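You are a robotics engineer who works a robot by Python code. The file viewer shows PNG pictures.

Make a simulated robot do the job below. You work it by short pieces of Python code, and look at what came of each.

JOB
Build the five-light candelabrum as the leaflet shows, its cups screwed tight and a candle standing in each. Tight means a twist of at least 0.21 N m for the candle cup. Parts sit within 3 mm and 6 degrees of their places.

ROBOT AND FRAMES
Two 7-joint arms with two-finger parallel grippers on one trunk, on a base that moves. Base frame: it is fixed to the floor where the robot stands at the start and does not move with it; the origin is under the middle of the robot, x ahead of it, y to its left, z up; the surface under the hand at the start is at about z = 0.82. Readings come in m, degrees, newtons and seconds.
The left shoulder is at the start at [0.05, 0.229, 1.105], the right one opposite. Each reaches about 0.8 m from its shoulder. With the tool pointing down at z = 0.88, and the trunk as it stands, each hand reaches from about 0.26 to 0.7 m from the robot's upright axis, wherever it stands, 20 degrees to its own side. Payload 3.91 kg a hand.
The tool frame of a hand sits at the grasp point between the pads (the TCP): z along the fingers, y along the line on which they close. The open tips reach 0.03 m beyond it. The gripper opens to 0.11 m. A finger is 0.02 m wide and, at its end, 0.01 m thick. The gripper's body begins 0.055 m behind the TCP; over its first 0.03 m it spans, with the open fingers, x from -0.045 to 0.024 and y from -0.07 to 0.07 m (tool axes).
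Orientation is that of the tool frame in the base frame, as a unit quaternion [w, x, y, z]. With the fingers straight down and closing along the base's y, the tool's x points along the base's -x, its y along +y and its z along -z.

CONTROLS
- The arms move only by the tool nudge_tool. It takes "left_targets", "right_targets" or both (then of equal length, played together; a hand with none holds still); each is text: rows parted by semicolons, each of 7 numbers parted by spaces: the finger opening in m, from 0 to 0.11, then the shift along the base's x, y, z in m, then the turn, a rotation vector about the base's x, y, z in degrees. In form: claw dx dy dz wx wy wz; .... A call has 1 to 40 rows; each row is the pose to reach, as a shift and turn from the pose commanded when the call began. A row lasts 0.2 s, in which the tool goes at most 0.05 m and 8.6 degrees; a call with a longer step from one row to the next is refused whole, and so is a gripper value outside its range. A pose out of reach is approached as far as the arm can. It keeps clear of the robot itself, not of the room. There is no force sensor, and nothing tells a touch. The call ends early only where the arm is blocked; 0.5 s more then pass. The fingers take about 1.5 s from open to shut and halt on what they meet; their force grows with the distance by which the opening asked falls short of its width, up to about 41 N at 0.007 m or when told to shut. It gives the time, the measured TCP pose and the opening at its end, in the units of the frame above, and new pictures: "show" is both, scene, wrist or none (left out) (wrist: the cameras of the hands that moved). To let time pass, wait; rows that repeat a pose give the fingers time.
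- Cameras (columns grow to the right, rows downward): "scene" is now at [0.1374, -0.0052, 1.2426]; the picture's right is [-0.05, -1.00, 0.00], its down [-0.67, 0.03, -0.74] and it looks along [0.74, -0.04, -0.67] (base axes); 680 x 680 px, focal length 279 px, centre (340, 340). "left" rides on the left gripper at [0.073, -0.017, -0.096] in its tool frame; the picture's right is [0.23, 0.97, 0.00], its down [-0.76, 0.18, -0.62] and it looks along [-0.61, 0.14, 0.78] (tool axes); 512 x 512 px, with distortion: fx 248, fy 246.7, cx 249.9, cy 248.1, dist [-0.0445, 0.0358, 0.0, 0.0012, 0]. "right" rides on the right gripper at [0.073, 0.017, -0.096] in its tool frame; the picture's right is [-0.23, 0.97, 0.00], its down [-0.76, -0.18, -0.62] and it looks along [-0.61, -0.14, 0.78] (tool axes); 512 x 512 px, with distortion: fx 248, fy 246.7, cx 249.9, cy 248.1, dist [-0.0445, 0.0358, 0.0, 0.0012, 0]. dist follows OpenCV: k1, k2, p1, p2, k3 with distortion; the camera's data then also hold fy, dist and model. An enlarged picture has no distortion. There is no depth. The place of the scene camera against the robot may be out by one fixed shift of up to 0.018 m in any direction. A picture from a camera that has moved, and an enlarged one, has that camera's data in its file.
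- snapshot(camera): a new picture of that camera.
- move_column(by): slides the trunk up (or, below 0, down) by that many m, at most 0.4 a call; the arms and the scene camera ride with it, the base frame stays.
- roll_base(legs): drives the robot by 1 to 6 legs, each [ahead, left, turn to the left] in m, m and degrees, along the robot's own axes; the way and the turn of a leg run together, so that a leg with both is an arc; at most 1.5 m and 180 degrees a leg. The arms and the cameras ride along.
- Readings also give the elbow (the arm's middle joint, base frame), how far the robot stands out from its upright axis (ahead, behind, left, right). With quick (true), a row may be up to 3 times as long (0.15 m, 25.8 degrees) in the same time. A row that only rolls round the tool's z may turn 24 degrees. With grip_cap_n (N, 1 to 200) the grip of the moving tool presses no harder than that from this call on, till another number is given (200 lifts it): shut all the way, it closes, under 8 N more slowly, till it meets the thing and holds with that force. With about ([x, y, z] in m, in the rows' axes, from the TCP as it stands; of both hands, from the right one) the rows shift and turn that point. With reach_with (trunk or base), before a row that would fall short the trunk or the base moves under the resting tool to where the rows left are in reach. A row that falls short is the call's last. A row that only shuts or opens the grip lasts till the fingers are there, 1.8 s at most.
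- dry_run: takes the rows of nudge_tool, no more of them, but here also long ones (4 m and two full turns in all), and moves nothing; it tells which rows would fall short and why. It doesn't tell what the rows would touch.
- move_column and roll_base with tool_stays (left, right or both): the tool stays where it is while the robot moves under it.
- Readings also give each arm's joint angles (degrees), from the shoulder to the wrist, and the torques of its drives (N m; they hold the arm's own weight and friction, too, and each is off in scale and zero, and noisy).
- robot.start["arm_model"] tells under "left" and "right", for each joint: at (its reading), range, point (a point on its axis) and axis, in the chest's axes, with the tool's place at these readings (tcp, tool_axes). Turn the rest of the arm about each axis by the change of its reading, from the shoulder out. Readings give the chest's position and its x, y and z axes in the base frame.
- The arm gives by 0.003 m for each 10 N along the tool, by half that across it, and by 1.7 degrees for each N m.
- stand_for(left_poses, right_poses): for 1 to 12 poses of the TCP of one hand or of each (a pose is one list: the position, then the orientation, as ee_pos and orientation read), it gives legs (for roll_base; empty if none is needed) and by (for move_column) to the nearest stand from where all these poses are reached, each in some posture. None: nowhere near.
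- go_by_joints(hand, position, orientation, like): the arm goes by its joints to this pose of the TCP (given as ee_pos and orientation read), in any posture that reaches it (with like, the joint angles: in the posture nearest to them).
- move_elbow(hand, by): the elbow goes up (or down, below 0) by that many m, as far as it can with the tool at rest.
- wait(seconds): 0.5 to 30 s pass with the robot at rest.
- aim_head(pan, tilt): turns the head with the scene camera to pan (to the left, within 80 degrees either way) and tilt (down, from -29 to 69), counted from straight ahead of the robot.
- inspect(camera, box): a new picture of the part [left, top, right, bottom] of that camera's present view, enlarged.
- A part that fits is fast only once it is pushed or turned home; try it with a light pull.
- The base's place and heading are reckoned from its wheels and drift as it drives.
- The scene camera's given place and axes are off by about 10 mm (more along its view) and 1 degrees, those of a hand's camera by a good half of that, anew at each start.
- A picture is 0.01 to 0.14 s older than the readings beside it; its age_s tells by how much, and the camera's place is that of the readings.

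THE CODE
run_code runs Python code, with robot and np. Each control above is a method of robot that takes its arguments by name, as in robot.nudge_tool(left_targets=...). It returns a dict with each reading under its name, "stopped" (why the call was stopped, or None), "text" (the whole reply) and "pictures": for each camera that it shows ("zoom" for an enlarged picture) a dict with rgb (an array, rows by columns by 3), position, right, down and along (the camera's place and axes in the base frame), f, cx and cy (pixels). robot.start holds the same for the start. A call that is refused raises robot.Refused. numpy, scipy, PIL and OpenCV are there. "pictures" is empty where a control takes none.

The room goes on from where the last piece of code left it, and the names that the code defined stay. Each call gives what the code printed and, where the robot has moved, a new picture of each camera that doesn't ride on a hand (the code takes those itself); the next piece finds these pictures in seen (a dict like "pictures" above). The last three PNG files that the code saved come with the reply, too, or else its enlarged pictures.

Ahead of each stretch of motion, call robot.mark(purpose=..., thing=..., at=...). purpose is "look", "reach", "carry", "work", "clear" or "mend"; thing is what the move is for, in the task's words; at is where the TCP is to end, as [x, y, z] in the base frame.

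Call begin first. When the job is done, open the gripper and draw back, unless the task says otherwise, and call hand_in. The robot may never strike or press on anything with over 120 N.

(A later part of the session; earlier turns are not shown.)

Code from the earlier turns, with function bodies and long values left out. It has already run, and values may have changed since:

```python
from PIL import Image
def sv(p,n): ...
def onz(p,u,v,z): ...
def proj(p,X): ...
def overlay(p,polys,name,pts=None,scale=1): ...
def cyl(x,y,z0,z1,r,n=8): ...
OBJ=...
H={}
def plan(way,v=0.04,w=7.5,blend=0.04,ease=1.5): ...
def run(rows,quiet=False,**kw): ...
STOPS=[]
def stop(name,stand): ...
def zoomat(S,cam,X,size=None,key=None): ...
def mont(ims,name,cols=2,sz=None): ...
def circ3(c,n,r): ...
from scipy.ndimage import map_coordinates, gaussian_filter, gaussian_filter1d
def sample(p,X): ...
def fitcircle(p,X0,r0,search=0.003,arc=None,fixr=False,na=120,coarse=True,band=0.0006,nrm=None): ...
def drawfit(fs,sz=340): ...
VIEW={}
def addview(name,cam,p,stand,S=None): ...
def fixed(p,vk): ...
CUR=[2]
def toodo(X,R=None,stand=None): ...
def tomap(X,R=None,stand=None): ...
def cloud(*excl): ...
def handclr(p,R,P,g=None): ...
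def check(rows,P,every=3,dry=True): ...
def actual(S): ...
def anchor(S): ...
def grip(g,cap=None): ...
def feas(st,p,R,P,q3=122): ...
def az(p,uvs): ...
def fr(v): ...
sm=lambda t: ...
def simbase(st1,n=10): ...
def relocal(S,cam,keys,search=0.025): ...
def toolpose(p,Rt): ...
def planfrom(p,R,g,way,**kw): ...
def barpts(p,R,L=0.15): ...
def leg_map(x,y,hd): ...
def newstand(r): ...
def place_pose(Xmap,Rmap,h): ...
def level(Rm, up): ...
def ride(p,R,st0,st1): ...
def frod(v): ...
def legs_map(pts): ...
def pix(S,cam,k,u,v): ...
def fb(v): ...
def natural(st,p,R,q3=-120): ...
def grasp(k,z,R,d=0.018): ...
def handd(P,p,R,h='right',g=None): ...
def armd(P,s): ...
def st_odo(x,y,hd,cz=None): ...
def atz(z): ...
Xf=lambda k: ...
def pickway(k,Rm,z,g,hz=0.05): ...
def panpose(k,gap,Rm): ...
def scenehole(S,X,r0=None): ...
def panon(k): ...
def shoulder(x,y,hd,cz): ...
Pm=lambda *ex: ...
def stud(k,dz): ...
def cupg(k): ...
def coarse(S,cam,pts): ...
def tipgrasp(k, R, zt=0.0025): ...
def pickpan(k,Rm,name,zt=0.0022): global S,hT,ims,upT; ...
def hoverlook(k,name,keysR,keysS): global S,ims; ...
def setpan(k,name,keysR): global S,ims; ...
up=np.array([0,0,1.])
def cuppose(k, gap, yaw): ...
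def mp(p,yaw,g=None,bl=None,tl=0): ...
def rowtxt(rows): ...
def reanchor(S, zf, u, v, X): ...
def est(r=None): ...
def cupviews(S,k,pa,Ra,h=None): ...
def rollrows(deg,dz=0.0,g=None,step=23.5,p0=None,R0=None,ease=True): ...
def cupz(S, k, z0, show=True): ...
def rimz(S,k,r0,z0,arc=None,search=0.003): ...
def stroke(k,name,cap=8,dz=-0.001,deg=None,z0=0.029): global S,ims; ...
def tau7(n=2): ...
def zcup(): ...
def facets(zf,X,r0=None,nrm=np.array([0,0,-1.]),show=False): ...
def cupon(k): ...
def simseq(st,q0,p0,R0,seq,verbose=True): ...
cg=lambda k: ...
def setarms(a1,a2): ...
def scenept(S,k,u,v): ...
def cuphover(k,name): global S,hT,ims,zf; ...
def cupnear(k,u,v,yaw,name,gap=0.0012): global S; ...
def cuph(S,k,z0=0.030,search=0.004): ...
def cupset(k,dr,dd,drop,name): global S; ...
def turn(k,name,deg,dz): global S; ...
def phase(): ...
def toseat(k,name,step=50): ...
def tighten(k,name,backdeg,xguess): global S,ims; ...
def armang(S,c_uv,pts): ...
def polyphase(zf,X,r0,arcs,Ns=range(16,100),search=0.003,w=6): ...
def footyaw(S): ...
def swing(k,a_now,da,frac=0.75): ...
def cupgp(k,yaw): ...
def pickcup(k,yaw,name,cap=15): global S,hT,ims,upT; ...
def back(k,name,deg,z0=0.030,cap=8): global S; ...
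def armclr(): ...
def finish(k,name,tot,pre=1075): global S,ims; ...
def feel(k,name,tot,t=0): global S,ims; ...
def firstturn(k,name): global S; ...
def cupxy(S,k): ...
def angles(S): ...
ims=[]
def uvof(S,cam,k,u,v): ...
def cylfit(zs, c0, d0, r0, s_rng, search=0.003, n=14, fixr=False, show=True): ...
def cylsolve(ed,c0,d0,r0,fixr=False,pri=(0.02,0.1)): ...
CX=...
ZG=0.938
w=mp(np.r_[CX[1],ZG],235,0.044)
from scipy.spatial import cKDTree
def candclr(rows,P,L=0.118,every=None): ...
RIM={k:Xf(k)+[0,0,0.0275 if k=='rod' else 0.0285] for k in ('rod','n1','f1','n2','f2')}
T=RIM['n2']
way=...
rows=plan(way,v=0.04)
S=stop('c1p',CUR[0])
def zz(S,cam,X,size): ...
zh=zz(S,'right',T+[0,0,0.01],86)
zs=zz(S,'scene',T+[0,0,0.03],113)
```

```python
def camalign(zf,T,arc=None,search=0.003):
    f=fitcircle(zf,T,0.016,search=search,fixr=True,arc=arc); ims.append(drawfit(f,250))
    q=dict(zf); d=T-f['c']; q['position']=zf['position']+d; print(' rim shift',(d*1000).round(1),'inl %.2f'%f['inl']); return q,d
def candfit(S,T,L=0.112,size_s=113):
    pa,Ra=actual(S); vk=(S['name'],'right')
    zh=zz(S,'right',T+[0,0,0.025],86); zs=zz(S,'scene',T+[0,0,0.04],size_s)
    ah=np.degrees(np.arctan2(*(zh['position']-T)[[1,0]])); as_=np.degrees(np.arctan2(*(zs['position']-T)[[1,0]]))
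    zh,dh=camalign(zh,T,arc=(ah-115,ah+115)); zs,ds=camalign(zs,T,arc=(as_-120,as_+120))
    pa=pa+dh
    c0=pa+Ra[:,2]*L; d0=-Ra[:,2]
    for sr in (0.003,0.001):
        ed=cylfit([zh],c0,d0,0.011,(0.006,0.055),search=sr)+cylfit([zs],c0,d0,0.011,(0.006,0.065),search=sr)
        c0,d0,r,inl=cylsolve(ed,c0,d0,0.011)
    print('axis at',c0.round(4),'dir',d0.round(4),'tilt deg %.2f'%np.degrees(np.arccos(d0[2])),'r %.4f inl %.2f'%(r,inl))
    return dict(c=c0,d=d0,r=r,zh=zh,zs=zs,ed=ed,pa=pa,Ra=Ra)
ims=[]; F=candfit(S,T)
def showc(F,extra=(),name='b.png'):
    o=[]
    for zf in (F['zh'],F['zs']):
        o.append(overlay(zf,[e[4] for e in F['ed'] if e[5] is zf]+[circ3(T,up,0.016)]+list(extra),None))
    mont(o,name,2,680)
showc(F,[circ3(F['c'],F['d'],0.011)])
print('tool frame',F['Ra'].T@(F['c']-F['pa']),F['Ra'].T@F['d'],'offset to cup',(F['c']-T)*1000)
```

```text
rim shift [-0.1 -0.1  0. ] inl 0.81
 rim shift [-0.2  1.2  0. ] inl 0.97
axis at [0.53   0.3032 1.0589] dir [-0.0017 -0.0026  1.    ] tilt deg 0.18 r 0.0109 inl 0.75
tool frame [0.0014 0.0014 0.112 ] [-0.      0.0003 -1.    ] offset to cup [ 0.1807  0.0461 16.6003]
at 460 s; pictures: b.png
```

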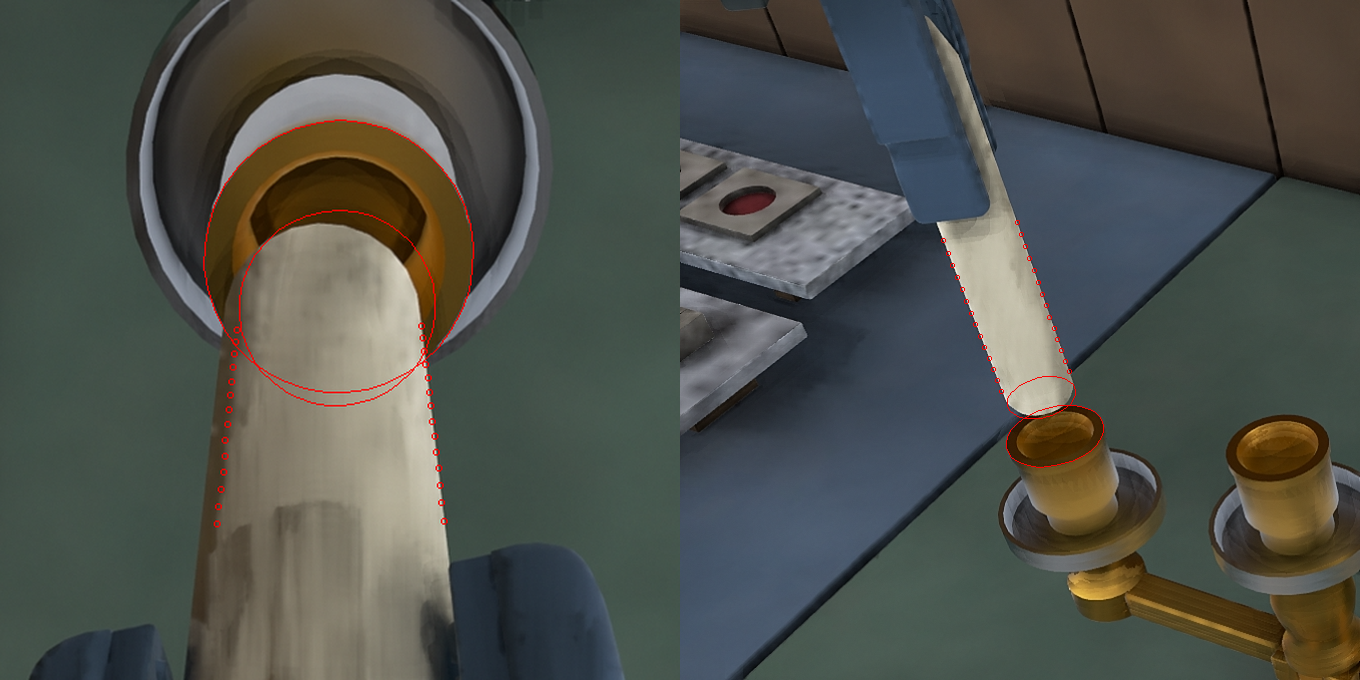

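```python
def cylfit(zs,c0,d0,r0,s_rng,search=0.003,n=16):
    out=[]
    for zf in zs:
        o=np.array(zf['position'])
        for s in np.linspace(*s_rng,n):
            C=c0+s*d0; v=C-o; vp=v-d0*(v@d0); D=np.linalg.norm(vp); e=np.cross(d0,vp)/D
            px=np.linalg.norm(v)/zf['f']
            for sg in (-1,1):
                a=r0/D; T_=C+r0*(sg*e*np.sqrt(1-a*a)-vp/D*a); nn=(T_-C)/r0
                uv=proj(zf,T_)
                if not(3<uv[0]<zf['rgb'].shape[1]-3 and 3<uv[1]<zf['rgb'].shape[0]-3): continue
                ds=np.arange(-search-4*px,search+4*px,px/3); ls=np.linspace(-3,3,7)*px
                I=sample(zf,T_+ds[None,:,None]*nn+ls[:,None,None]*d0).mean(0)
                G=gaussian_filter1d(I,2.5,order=1,axis=0)
                # strongest bright-to-dark edge, then the outermost clear warm-to-cool edge if there is one beyond it
                gb=-G.mean(-1); gw=-(G[:,0]-G[:,1]); ok=np.abs(ds)<=search
                gm=np.linalg.norm(G,axis=-1)
                k=np.where(ok,gb,-9).argmax(); k2=np.where(ok,gw,-9).argmax()
                if gw[k2]>0.7 and k2>k+6: k=k2
                E=T_+ds[k]*nn; out.append((o,(E-o)/np.linalg.norm(E-o),sg,gm[k],E,zf,nn,s))
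    return out
ims=[]; F=candfit(S,T)
showc(F,[circ3(F['c'],F['d'],0.011),circ3(F['c']-0.002*F['d'],F['d'],0.0095)])
print('tool frame',F['Ra'].T@(F['c']-F['pa']),F['Ra'].T@F['d'],'offset to cup',(F['c']-T)*1000)
```

```text
rim shift [-0.1 -0.1  0. ] inl 0.82
 rim shift [-0.2  1.2  0. ] inl 0.97
axis at [0.5313 0.3045 1.0589] dir [-0.004 -0.003  1.   ] tilt deg 0.29 r 0.0109 inl 0.88
tool frame [ 0.0011 -0.0004  0.112 ] [-0.001   0.0024 -1.    ] offset to cup [ 1.4803  1.374  16.608 ]
at 460 s; pictures: b.png
```

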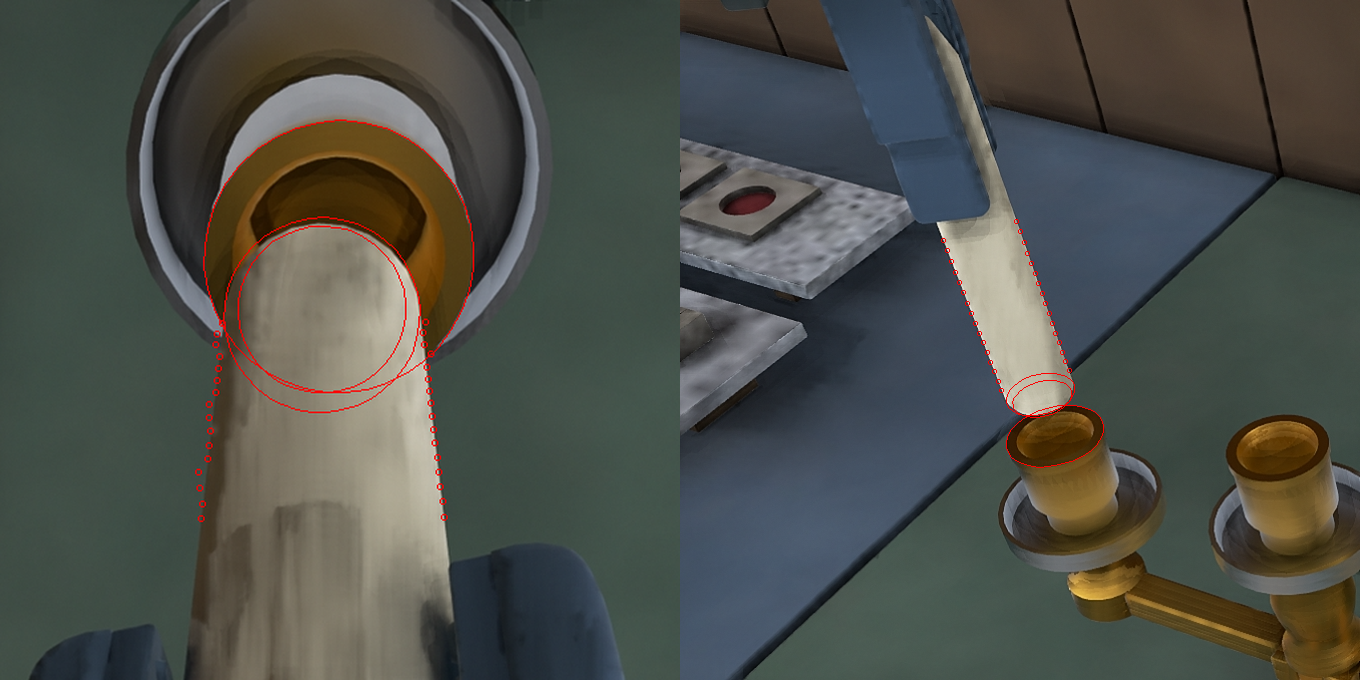

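```python
zc=zz(S,'right',RIM['rod']-[0,0,0.008],86); ims=[]
zc,_=camalign(zc,RIM['rod'])
def gam(p,g=0.55):
    q=dict(p); q['rgb']=(255*(p['rgb']/255.)**g).astype(np.uint8); return q
mont([gam(zc),overlay(gam(zc),[circ3(RIM['rod']-[0,0,d],up,0.0113) for d in (0.015,0.020,0.025)],None),gam(F['zh']),overlay(gam(F['zh']),[circ3(T-[0,0,d],up,0.0113) for d in (0.015,0.020,0.025)],None)],'b.png',2,600)
```

```text
rim shift [ 0.2 -0.   0. ] inl 0.86
at 460 s; pictures: b.png
```

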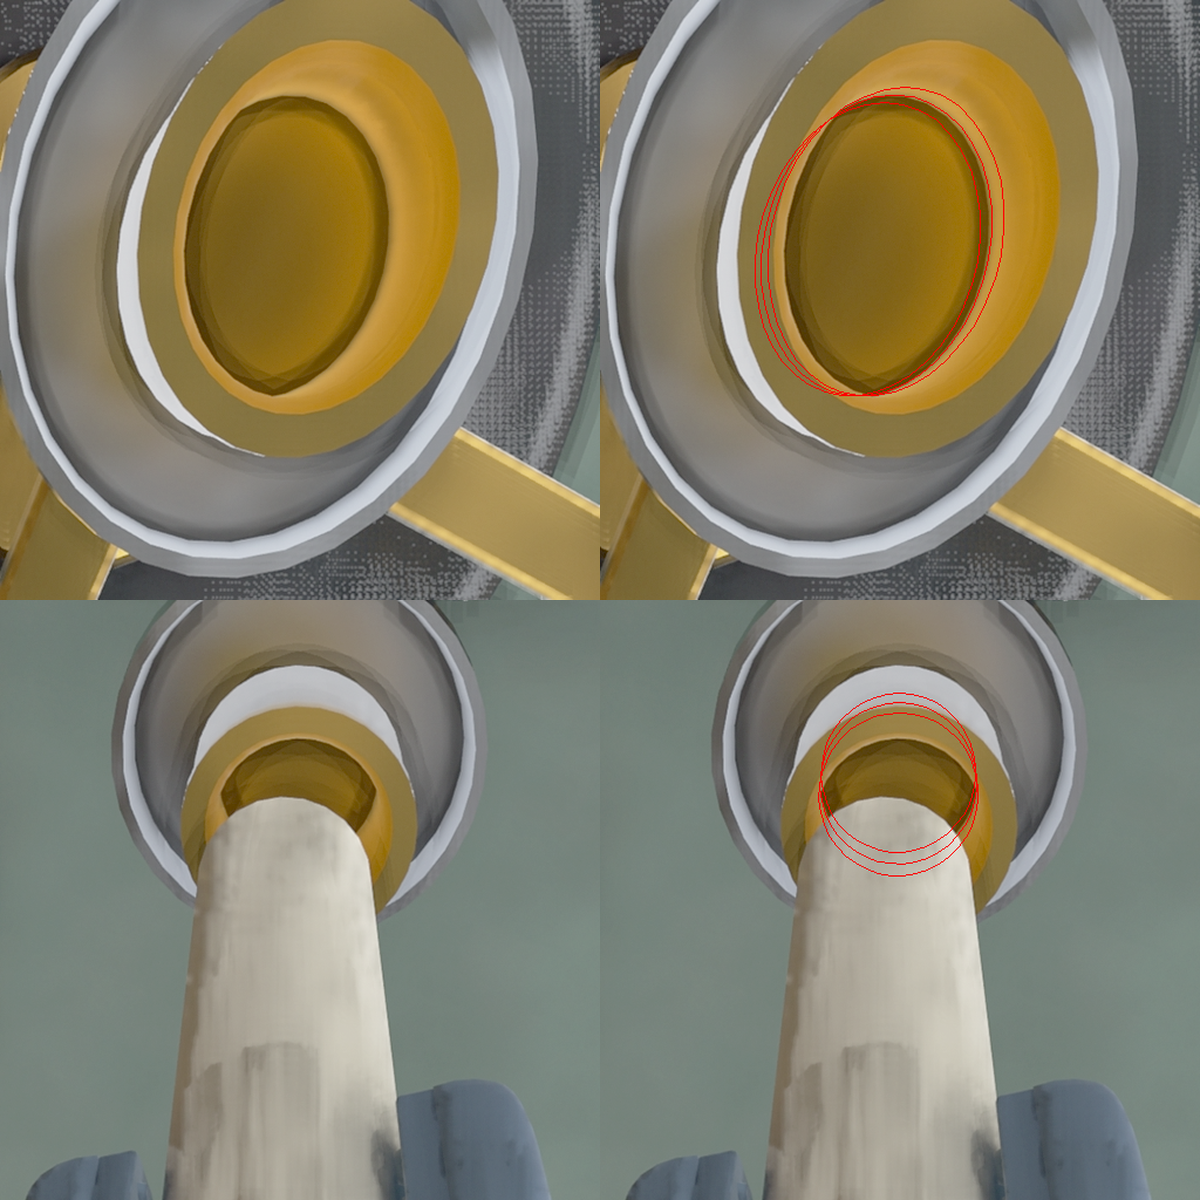

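```python
LC=0.1125
def endpos(F):  # lower end of the held candle in the map
    s=LC-(F['Ra'].T@(F['c']-F['pa']))[2]; return F['c']-F['d']*s
def shift(dmap): return toodo(tomap(H['p'])+np.array(dmap))
e=endpos(F)-T; print(e)
rows=plan([(shift([-e[0]*0.85,-e[1]*0.85,-(e[2]-0.002)]),H['R'],0.0)],v=0.012)
run(rows)
S=stop('c1q',CUR[0]); ims=[]; F=candfit(S,T); showc(F,[circ3(endpos(F),F['d'],0.010)]); print((endpos(F)-T)*1000)
```

```text
[0.0015 0.0014 0.0161]
t 460.9 p [0.5362 0.2834 1.1576] err mm [-0.2  1.   1.4] deg 0.27 g 0.0213 q [90.9, 23.0, -77.8, 64.8, 85.2, -101.5, -23.8] E [0.5677, -0.0108, 1.2876] tau [16.83, -0.66, 5.45, 0.36, -0.05, 0.01, 0.01] stop None
Traceback (most recent call last):
  File "code238", line 8, in <module>
    S=stop('c1q',CUR[0]); ims=[]; F=candfit(S,T); showc(F,[circ3(endpos(F),F['d'],0.010)]); print((endpos(F)-T)*1000)
                                    ~~~~~~~^^^^^
  File "code235", line 5, in candfit
    pa,Ra=actual(S); vk=(S['name'],'right')
          ~~~~~~^^^
  File "code49", line 4, in actual
    pos,R=campose((S['name'],'right')); t,M=mount(); Rt=R@M.T
          ~~~~~~~^^^^^^^^^^^^^^^^^^^^^
  File "code37", line 25, in campose
    V=VIEW[vk]; c=CAL[V['cam']] if cal is None else cal
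      ~~~~^^^^
KeyError: ('c1q', 'right')
at 461 s; pictures: scene
```

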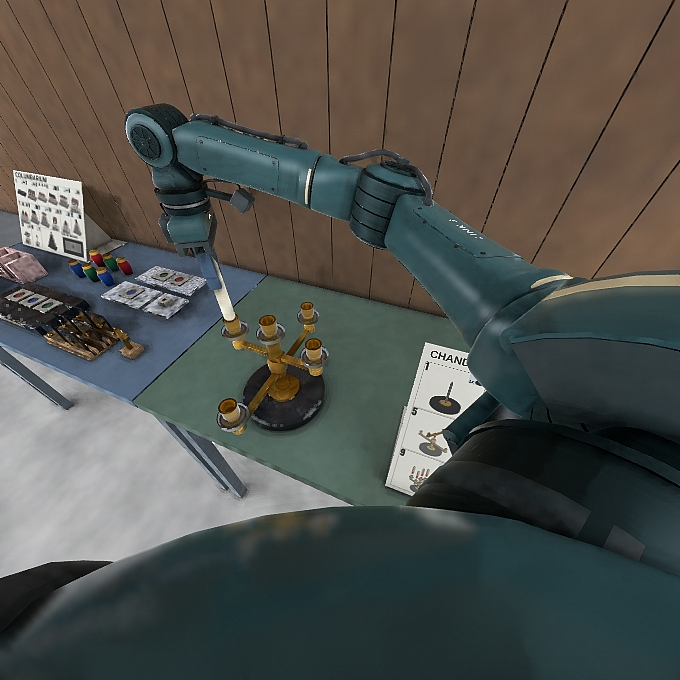

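```python
def reg(S):
    for cam in ('right','scene'):
        if (S['name'],cam) not in VIEW: addview(S['name'],cam,S[cam],S['stand'],S)
    return S
reg(S); ims=[]; F=candfit(S,T); showc(F,[circ3(endpos(F),F['d'],0.010)]); print((endpos(F)-T)*1000, F['Ra'].T@(F['c']-F['pa']))
```

```text
rim shift [ 1.2 -0.1  0. ] inl 0.72
 rim shift [0.1 1.5 0. ] inl 0.80
axis at [0.5296 0.3029 1.045 ] dir [-0.0029 -0.0039  1.    ] tilt deg 0.28 r 0.0110 inl 0.77
[-0.2024 -0.2189  2.2534] [ 0.0011 -0.0003  0.112 ]
at 461 s; pictures: b.png
```

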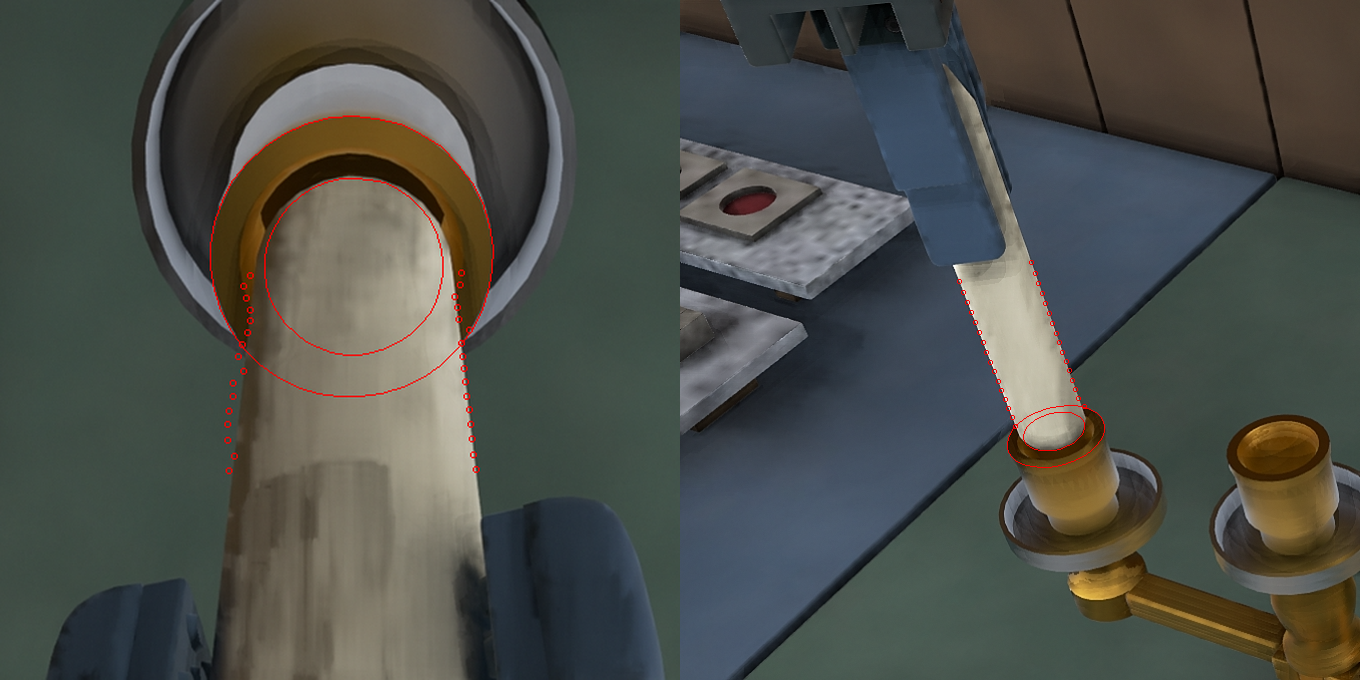

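```python
e=endpos(F)-T; S0=S; F0=F
rows=plan([(shift([-e[0],-e[1],-(e[2]+0.021)]),H['R'],0.0)],v=0.007)
run(rows)
S=reg(stop('c1r',CUR[0])); print('moved',((S['p']-S0['p'])*1000).round(1))
def wickpic(S):
    return robot.inspect(camera='right',box=[212,230,298,316])['pictures']['zoom']
zs=zz(S,'scene',T+[0,0,0.03],113); zh=zz(S,'right',T+[0,0,0.0],86)
mont([overlay(zh,[circ3(T,up,0.016)],None),overlay(zs,[circ3(T,up,0.016)],None),Image.fromarray(S0['right']['rgb'][230:316,212:298]),Image.fromarray(S['right']['rgb'][230:316,212:298])],'b.png',2,516)
```

```text
t 462.4 p [0.5361 0.2839 1.1322] err mm [-0.5  1.2 -0.7] deg 0.39 g 0.0213 q [88.4, 23.4, -78.2, 65.7, 83.9, -99.3, -23.6] E [0.565, -0.0131, 1.2748] tau [15.71, 0.0, 5.22, 0.61, -0.04, 0.01, 0.04] stop None
moved [ -0.1   0.5 -25.4]
at 462 s; pictures: scene, b.png
```

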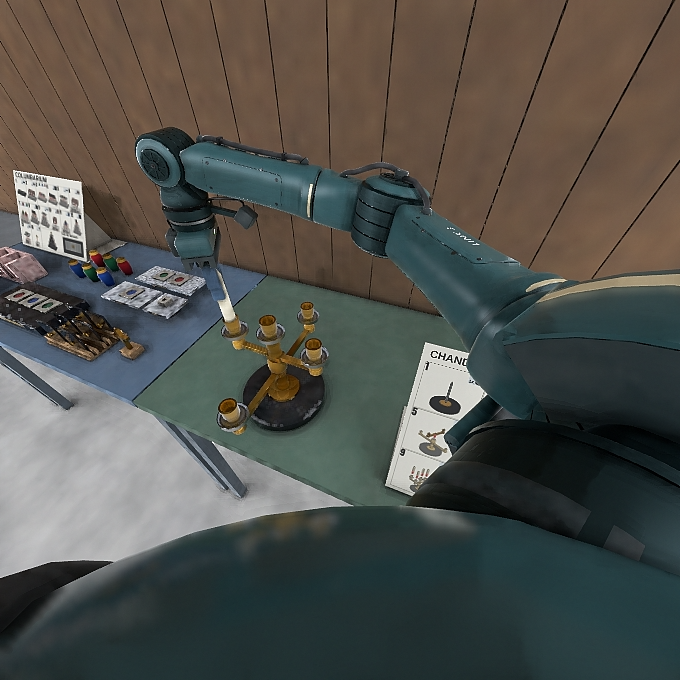

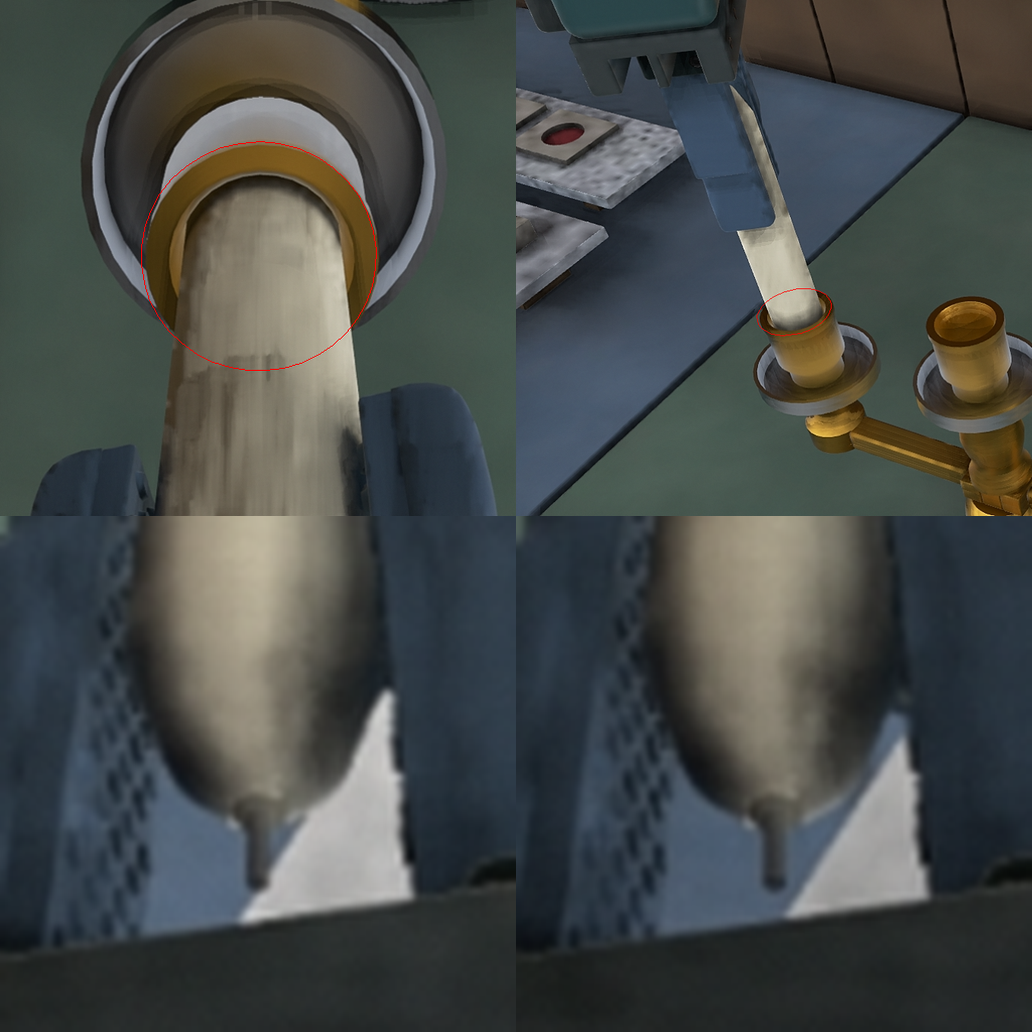

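```python
def dzfinger(z0,z1,pa,Ra,rng=(-0.035,0.0)):
    # vertical travel of the near fingertip between two corrected scene zooms
    o=z0['position']; sgn=np.sign((o-pa)@Ra[:,1])
    A,B=np.meshgrid(np.linspace(-0.013,0.013,50),np.linspace(0.012,0.034,50))
    P=pa+A[...,None]*Ra[:,0]+B[...,None]*Ra[:,2]+sgn*0.021*Ra[:,1]
    I0=sample(z0,P); I0=I0[...,2]-I0[...,0]; best=(1e9,)
    for dz in np.arange(rng[0],rng[1],0.0002):
        for dx in np.arange(-0.001,0.0011,0.0005):
            I=sample(z1,P+[0,0,dz]+dx*Ra[:,0]); I=I[...,2]-I[...,0]; s=np.mean(np.minimum(np.abs(I-I0),25))
            if s<best[0]: best=(s,dz,dx)
    return best
ims=[]; zs1=zz(S,'scene',T+[0,0,0.04],113); as_=np.degrees(np.arctan2(*(zs1['position']-T)[[1,0]])); zs1,_=camalign(zs1,T,arc=(as_-120,as_+120))
print(dzfinger(F0['zs'],zs1,F0['pa'],F0['Ra']))
print(actual(S)[0]-actual(S0)[0], S['right']['position']-np.array(S0['right']['position']), S['st'],S0['st'])
# by the hand camera: other cups' rims
for k in ('rod','n1'):
    zc=zz(S,'right',RIM[k],100); f=fitcircle(zc,RIM[k],0.016,search=0.004); print(k,(f['c']-RIM[k])*1000,f['r'],f['inl'])
```

```text
rim shift [0.1 1.3 0. ] inl 0.68
(np.float64(2.7996760418007556), np.float64(-0.023200000000000075), np.float64(0.0))
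[ 0.0006  0.0005 -0.0242] [ 0.0013  0.0005 -0.023 ] (0.0991, -0.1226, 57.628999637712624, 1.2802) (0.0992, -0.1225, 57.628999637712624, 1.2801)
rod [-0.5923  0.5936  0.    ] 0.015857689295456327 0.75
n1 [-0.0348  0.6429  0.    ] 0.015855597848924274 1.0
at 462 s; pictures: 1502_zoom.png, 1503_zoom.png, 1504_zoom.png
```

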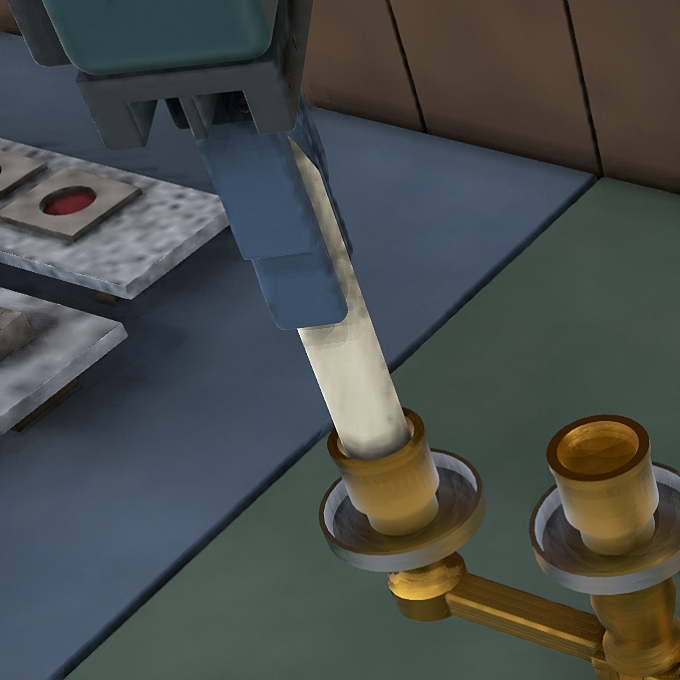

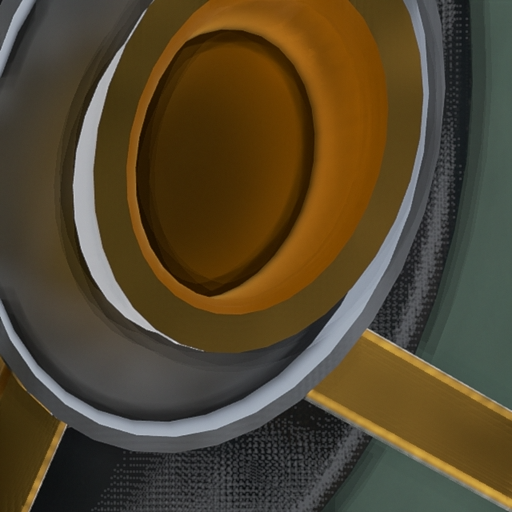

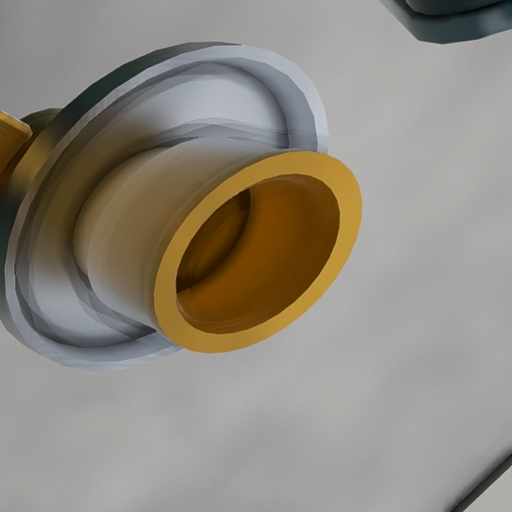

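```python
o=[]
for k in ('n1','rod'):
    zc=zz(S,'right',RIM[k]-[0,0,0.008],86 if k=='n1' else 120); ims=[]; zc,_=camalign(zc,RIM[k])
    o.append(overlay(gam(zc),[circ3(RIM[k]-[0,0,d],up,0.0113) for d in (0.018,0.022,0.026)]+[circ3(RIM[k],up,0.0126)],None))
    o.append(gam(zc))
mont(o,'b.png',2,600)
```

```text
rim shift [-0.1 -0.7  0. ] inl 0.58
 rim shift [ 0.5 -0.4  0. ] inl 0.51
at 462 s; pictures: b.png
```

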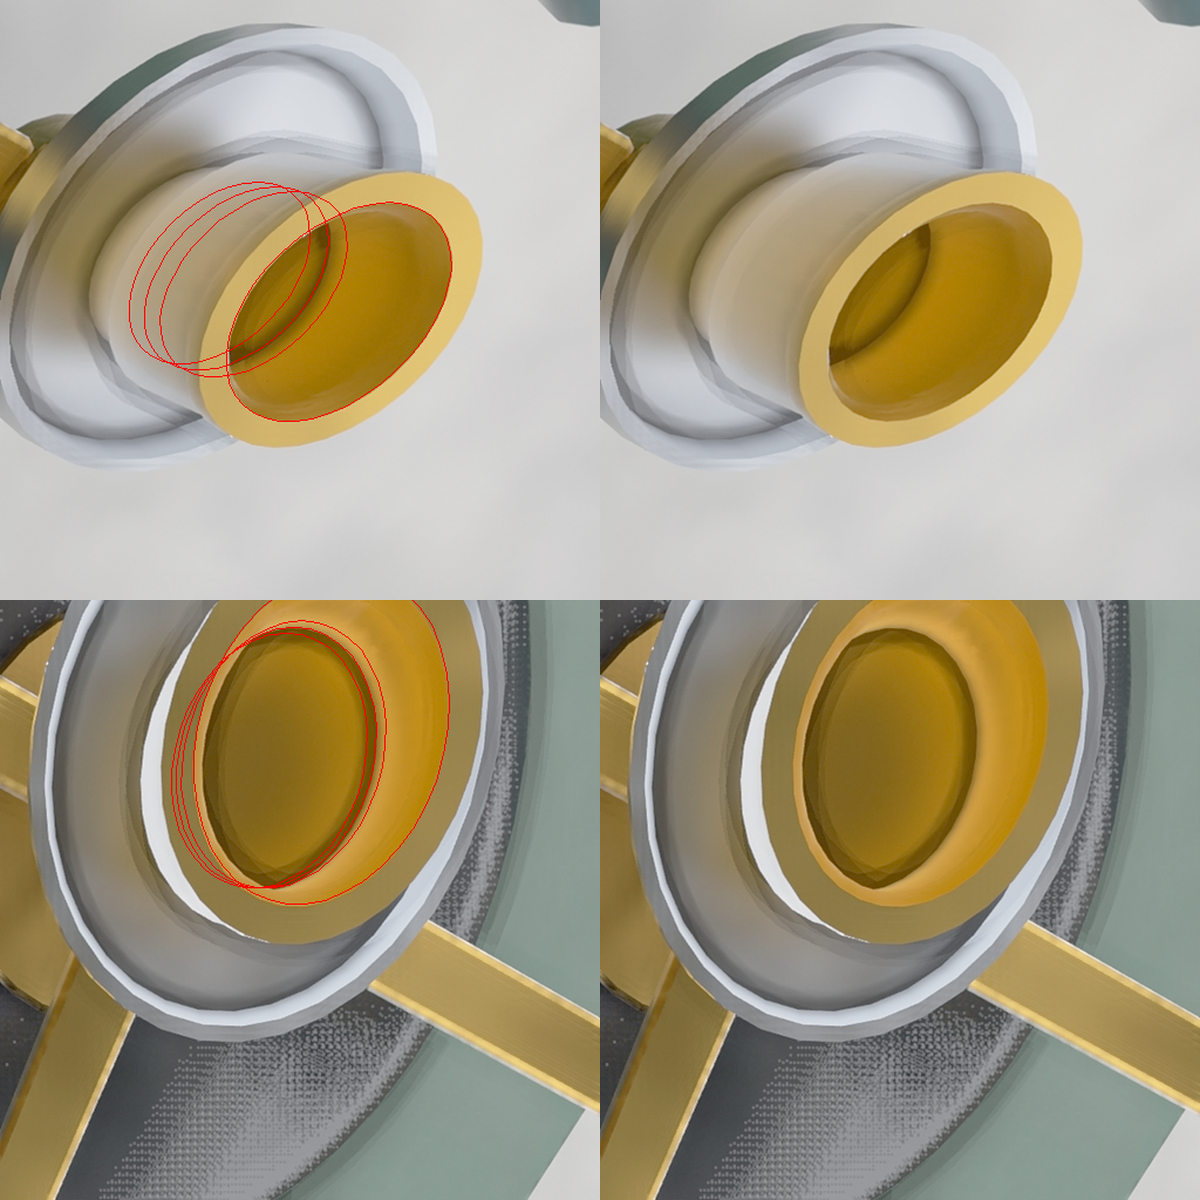

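```python
robot.mark(purpose='work',thing='first candle, pressed home in its cup',at=[float(x) for x in shift([0,0,-0.003])])
S1=S; pa1=F0['pa']+[0,0,-0.0232]
run([(shift([0,0,-0.0015]),H['R'],0.0),(shift([0,0,-0.003]),H['R'],0.0)])
S=reg(stop('c1s',CUR[0])); print('moved',((S['p']-S1['p'])*1000).round(1))
def sczoom(S,T):
    z=zz(S,'scene',T+[0,0,0.04],113); a=np.degrees(np.arctan2(*(z['position']-T)[[1,0]])); return camalign(z,T,arc=(a-120,a+120))[0]
zs2=sczoom(S,T); print(dzfinger(F0['zs'],zs2,F0['pa'],F0['Ra'],(-0.03,-0.02)))
mont([Image.fromarray(S1['right']['rgb'][230:316,212:298]),Image.fromarray(S['right']['rgb'][230:316,212:298]),zs1,zs2],'b.png',2,516)
```

```text
t 463.0 p [0.536  0.2842 1.132 ] err mm [-0.6  1.5  2.1] deg 0.37 g 0.0214 q [88.4, 23.2, -78.2, 65.4, 83.8, -99.3, -23.7] E [0.565, -0.0131, 1.2748] tau [13.62, -0.97, 3.7, 0.52, 0.08, 0.16, 0.02] stop None
moved [-0.1  0.3 -0.2]
 rim shift [-0.   1.4  0. ] inl 0.67
(np.float64(2.643231145543647), np.float64(-0.023600000000000038), np.float64(0.0))
at 463 s; pictures: scene, b.png
```

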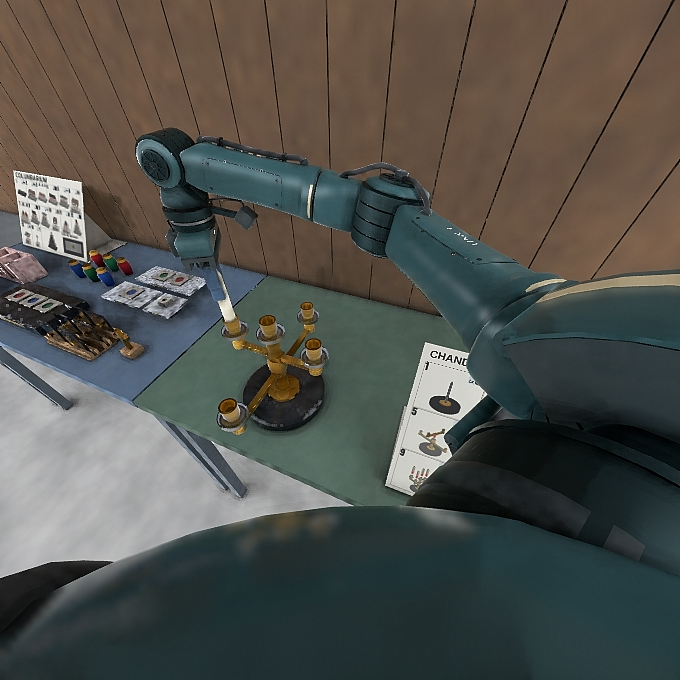

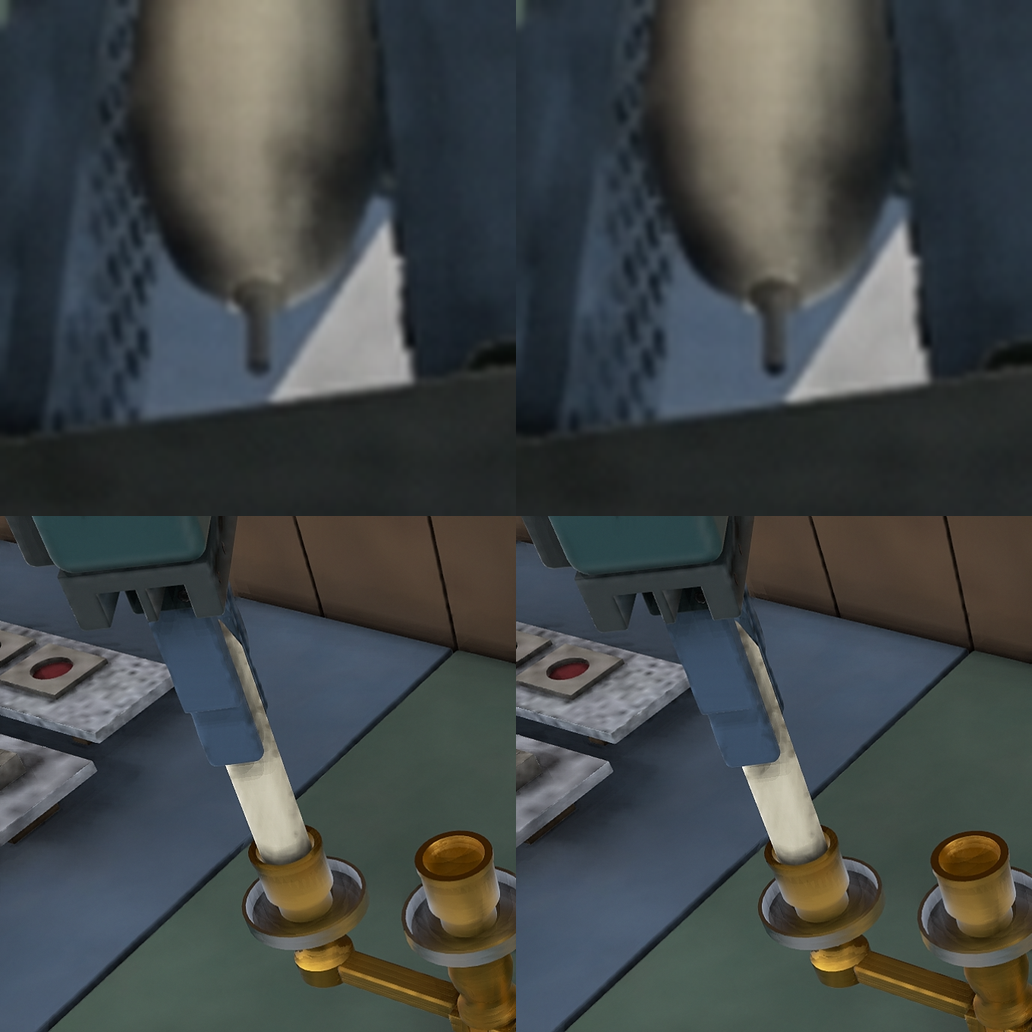

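```python
def placed(k):
    T=RIM[k]; OBJ['c_'+k]=np.vstack([cyl(T[0],T[1],T[2],T[2]+0.104,0.011),cyl(T[0],T[1],T[2]+0.11,T[2]+0.126,0.004,4)])
placed('n2')
pm,Rm=tomap(H['p'],H['R']); xd=Rm[:,0]
gs=H['g']; H['g']=0.05
way=[mp(pm+[0,0,0.02]+0.012*xd,305,0.05,0.01),mp(pm+[0,0,0.035]+0.075*xd,303,0.05,0.03),mp([0.72,-0.08,1.13],262,0.046,0.1),mp(np.r_[CX[2]+[0,0.004],ZG+0.105],236,0.044,0.025),mp(np.r_[CX[2],ZG+0.075],235,0.044)]
rows=plan(way,v=0.045); H['g']=gs
o=check(rows,cloud(),every=2)
print([round(handclr(p_,R_,toodo(OBJ['c_n2']),g_),3) for p_,R_,g_ in rows[:6]])
```

```text
0 [0.541 0.276 1.142] [90, 25, -79, 67, 85, -100, -23] E [ 0.57 -0.02  1.28] sw 99 arm 0.120 hand 0.013 err 0.000
2 [0.582 0.207 1.163] [92, 39, -79, 80, 89, -102, -20] E [ 0.61 -0.09  1.29] sw 98 arm 0.151 hand 0.062 err 0.000
4 [0.616 0.126 1.155] [92, 55, -80, 93, 92, -101, -13] E [ 0.63 -0.17  1.29] sw 96 arm 0.148 hand 0.084 err 0.000
6 [0.649 0.044 1.146] [92, 70, -82, 102, 93, -99, -9] E [ 0.63 -0.25  1.29] sw 95 arm 0.147 hand 0.108 err 0.000
8 [ 0.683 -0.038  1.137] [92, 84, -83, 105, 92, -98, -10] E [ 0.6  -0.32  1.28] sw 95 arm 0.145 hand 0.105 err 0.000
10 [ 0.71  -0.121  1.121] [91, 97, -85, 105, 91, -96, -13] E [ 0.57 -0.39  1.28] sw 93 arm 0.143 hand 0.112 err 0.000
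12 [ 0.73  -0.204  1.096] [88, 108, -88, 103, 91, -91, -17] E [ 0.53 -0.43  1.28] sw 90 arm 0.146 hand 0.128 err 0.000
14 [ 0.745 -0.286  1.067] [87, 116, -93, 97, 91, -84, -22] E [ 0.5  -0.46  1.29] sw 85 arm 0.153 hand 0.074 err 0.000
16 [ 0.758 -0.356  1.027] [87, 119, -100, 87, 92, -77, -27] E [ 0.49 -0.47  1.28] sw 79 arm 0.137 hand 0.025 err 0.000
17 [ 0.758 -0.358  1.013] [87, 118, -103, 87, 92, -75, -27] E [ 0.49 -0.46  1.28] sw 77 arm 0.130 hand 0.014 err 0.000
min arm 0.120 (row 0) hand 0.013 (row 0)
every row is in reach
[np.float64(0.013), np.float64(0.03), np.float64(0.063), np.float64(0.094), np.float64(0.132), np.float64(0.171)]
at 463 s; pictures: scene
```

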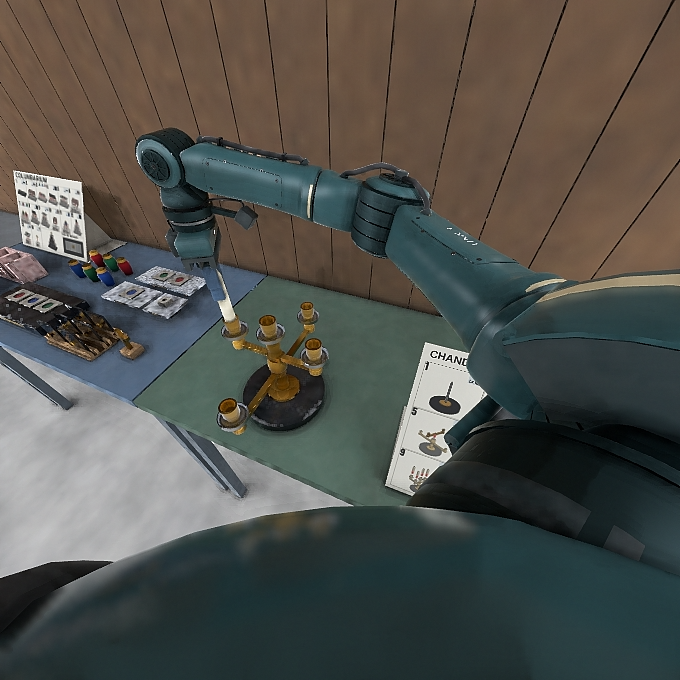

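```python
robot.mark(purpose='clear',thing='first candle',at=[float(x) for x in rows[2][0]])
grip(0.05,200)
robot.mark(purpose='reach',thing='second candle',at=[float(x) for x in toodo(np.r_[CX[2],ZG])])
run(rows)
def lookc(i):
    S=reg(stop('c%dh'%i,CUR[0])); c=np.r_[CX[i],0.9728]
    zf=zz(S,'right',c-[0,0,0.06],110); zw=zz(S,'right',c,43)
    # wick tip: the farthest bright pixel along the candle's image direction
    a=proj(zw,c); b=proj(zw,c+[0,0,0.005]); d=(b-a)/np.linalg.norm(b-a)
    I=zw['rgb'].astype(float).mean(-1); bg=np.percentile(I,20); yy,xx=np.nonzero(gaussian_filter(I,1.5)>bg+45)
    P=np.stack([xx+.5,yy+.5],1); P=P[np.linalg.norm(P-a,axis=1)<130]; s=P@d; rp=0.0008*zw['f']/np.linalg.norm(c-zw['position'])
    uv=P[s>s.max()-2*rp*0.95].mean(0); X=onz(zw,*uv,0.9728)
    print('wick',X.round(4),'shift mm',((X-c)*1000).round(1),'armclr %.3f'%armclr())
    mont([overlay(zf,[circ3(np.r_[X[:2],z_],up,0.011) for z_ in (0.845,0.95)],None),overlay(zw,[X],None)],'b.png',2,400)
    return S,X
S,X=lookc(2)
zs=zz(S,'scene',RIM['n2']+[0,0,0.05],113); overlay(zs,[np.array([RIM['n2'],RIM['n2']+[0,0,0.126]])],'a.png');
```

```text
t 463.7 p [0.5361 0.2851 1.1291] err mm [-0.5  2.4 -0.8] deg 0.37 g 0.0503 q [88.1, 23.4, -78.3, 65.7, 83.7, -99.0, -23.5] E [0.5616, -0.0107, 1.2748] tau [16.12, 0.45, 5.39, 0.81, -0.04, 0.01, 0.06] stop None
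t 467.9 p [ 0.7564 -0.3557  1.0132] err mm [-1.2  2.1  0.2] deg 0.50 g 0.044 q [80.9, 118.1, -100.2, 87.4, 95.3, -71.8, -27.0] E [0.4895, -0.4611, 1.2954] tau [-1.9, 2.85, 5.67, -0.57, -0.11, -0.04, 0.1] stop None
wick [ 0.7747 -0.3283  0.9728] shift mm [-1.4  0.3  0. ] armclr 0.137
at 468 s; pictures: scene, b.png, a.png
```

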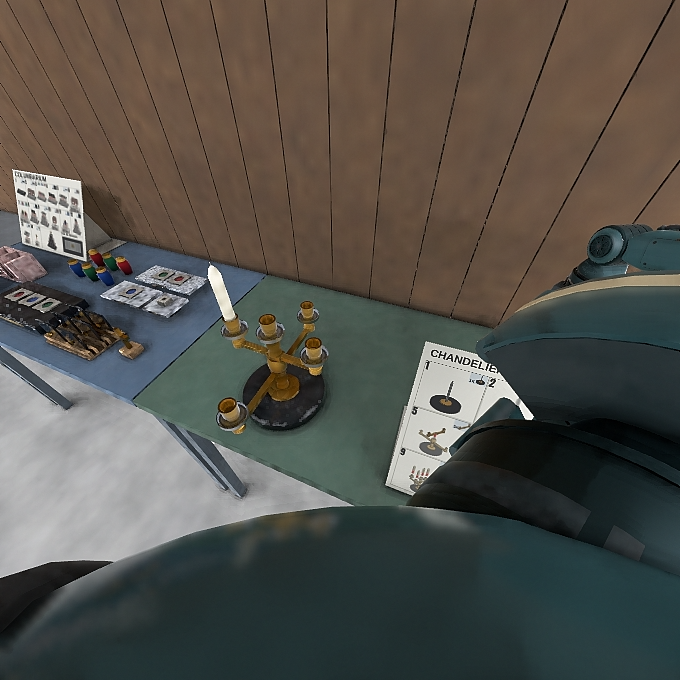

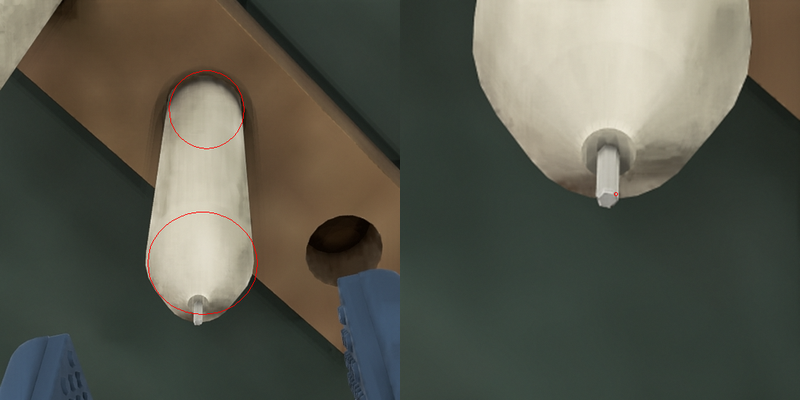

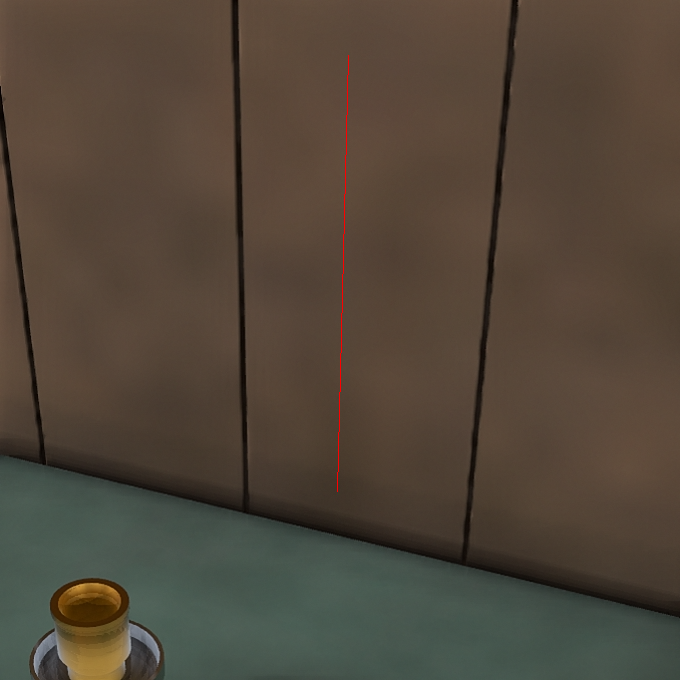

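```python
print([s['name'] for s in STOPS][-60:])
print(VIEW['c2h','scene']['pos'],S['scene']['position'],VIEW['c2h','right']['pos'],S['right']['position'])
```

```text
['c3o', 'c3p', 'c3pt', 'c3q', 'c1b', 'c1c', 'c1d', 'c1e', 'c1f', 'c1g', 'c1h', 'c1i', 'c1j', 'c1k', 'c1l', 'c1m', 'c1n', 'c1t', 'c1q', 'c5b', 'c5c', 'c5d', 'c5e', 'c5f', 'c5g', 'c5h', 'c5i', 'c5j', 'c5k', 'c5l', 'c5m', 'c5n', 'c5t', 'c4b', 'c4c', 'c4d', 'c4e', 'c4f', 'c4g', 'c4h', 'c4i', 'c4j', 'c4k', 'c4l', 'c4m', 'c4n', 'c4t0', 'c4t1', 'c4t2', 'c4t3', 'c4t4', 'c4t5', 'c4t6', 'c1h', 'c1g', 'c1p', 'c1q', 'c1r', 'c1s', 'c2h']
[0.195  0.0661 1.3228] [ 0.2128 -0.0627  1.4088] [ 0.6973 -0.4032  1.1088] [ 0.6963 -0.4025  1.1089]
at 468 s; pictures: none, as the robot has not moved
```

```python
NS=[0]
def st_(): 
    NS[0]+=1; return reg(stop('KK%d'%NS[0],CUR[0]))
def lookc(i):
    S=st_(); c=np.r_[CX[i],0.9728]
    zf=zz(S,'right',c-[0,0,0.06],110); zw=zz(S,'right',c,43)
    a=proj(zw,c); b=proj(zw,c+[0,0,0.005]); d=(b-a)/np.linalg.norm(b-a)
    I=zw['rgb'].astype(float).mean(-1); bg=np.percentile(I,20); yy,xx=np.nonzero(gaussian_filter(I,1.5)>bg+45)
    P=np.stack([xx+.5,yy+.5],1); P=P[np.linalg.norm(P-a,axis=1)<130]; s=P@d; rp=0.0008*zw['f']/np.linalg.norm(c-zw['position'])
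    uv=P[s>s.max()-0.6*rp].mean(0)-d*0.7*rp; X=onz(zw,*uv,0.9728)
    print('wick',X.round(4),'shift mm',((X-c)*1000).round(1),'armclr %.3f'%armclr())
    mont([overlay(zf,[circ3(np.r_[X[:2],z_],up,0.011) for z_ in (0.845,0.95)],None),overlay(zw,[X],None)],'b.png',2,400)
    return S,X
S,X=lookc(2)
def standpic(S,k):
    zs=zz(S,'scene',RIM[k]+[0,0,0.055],113); return overlay(zs,[np.array([RIM[k],RIM[k]+[0,0,0.126]])],None)
standpic(S,'n2').save('a.png')
print(actual(S))
```

```text
wick [ 0.7752 -0.3287  0.9728] shift mm [-0.9 -0.1  0. ] armclr 0.137
(array([ 0.7738, -0.3261,  1.0131]), array([[-0.5704, -0.8214,  0.005 ],
       [-0.8214,  0.5704,  0.0004],
       [-0.0032, -0.0039, -1.    ]]))
at 468 s; pictures: b.png, a.png
```

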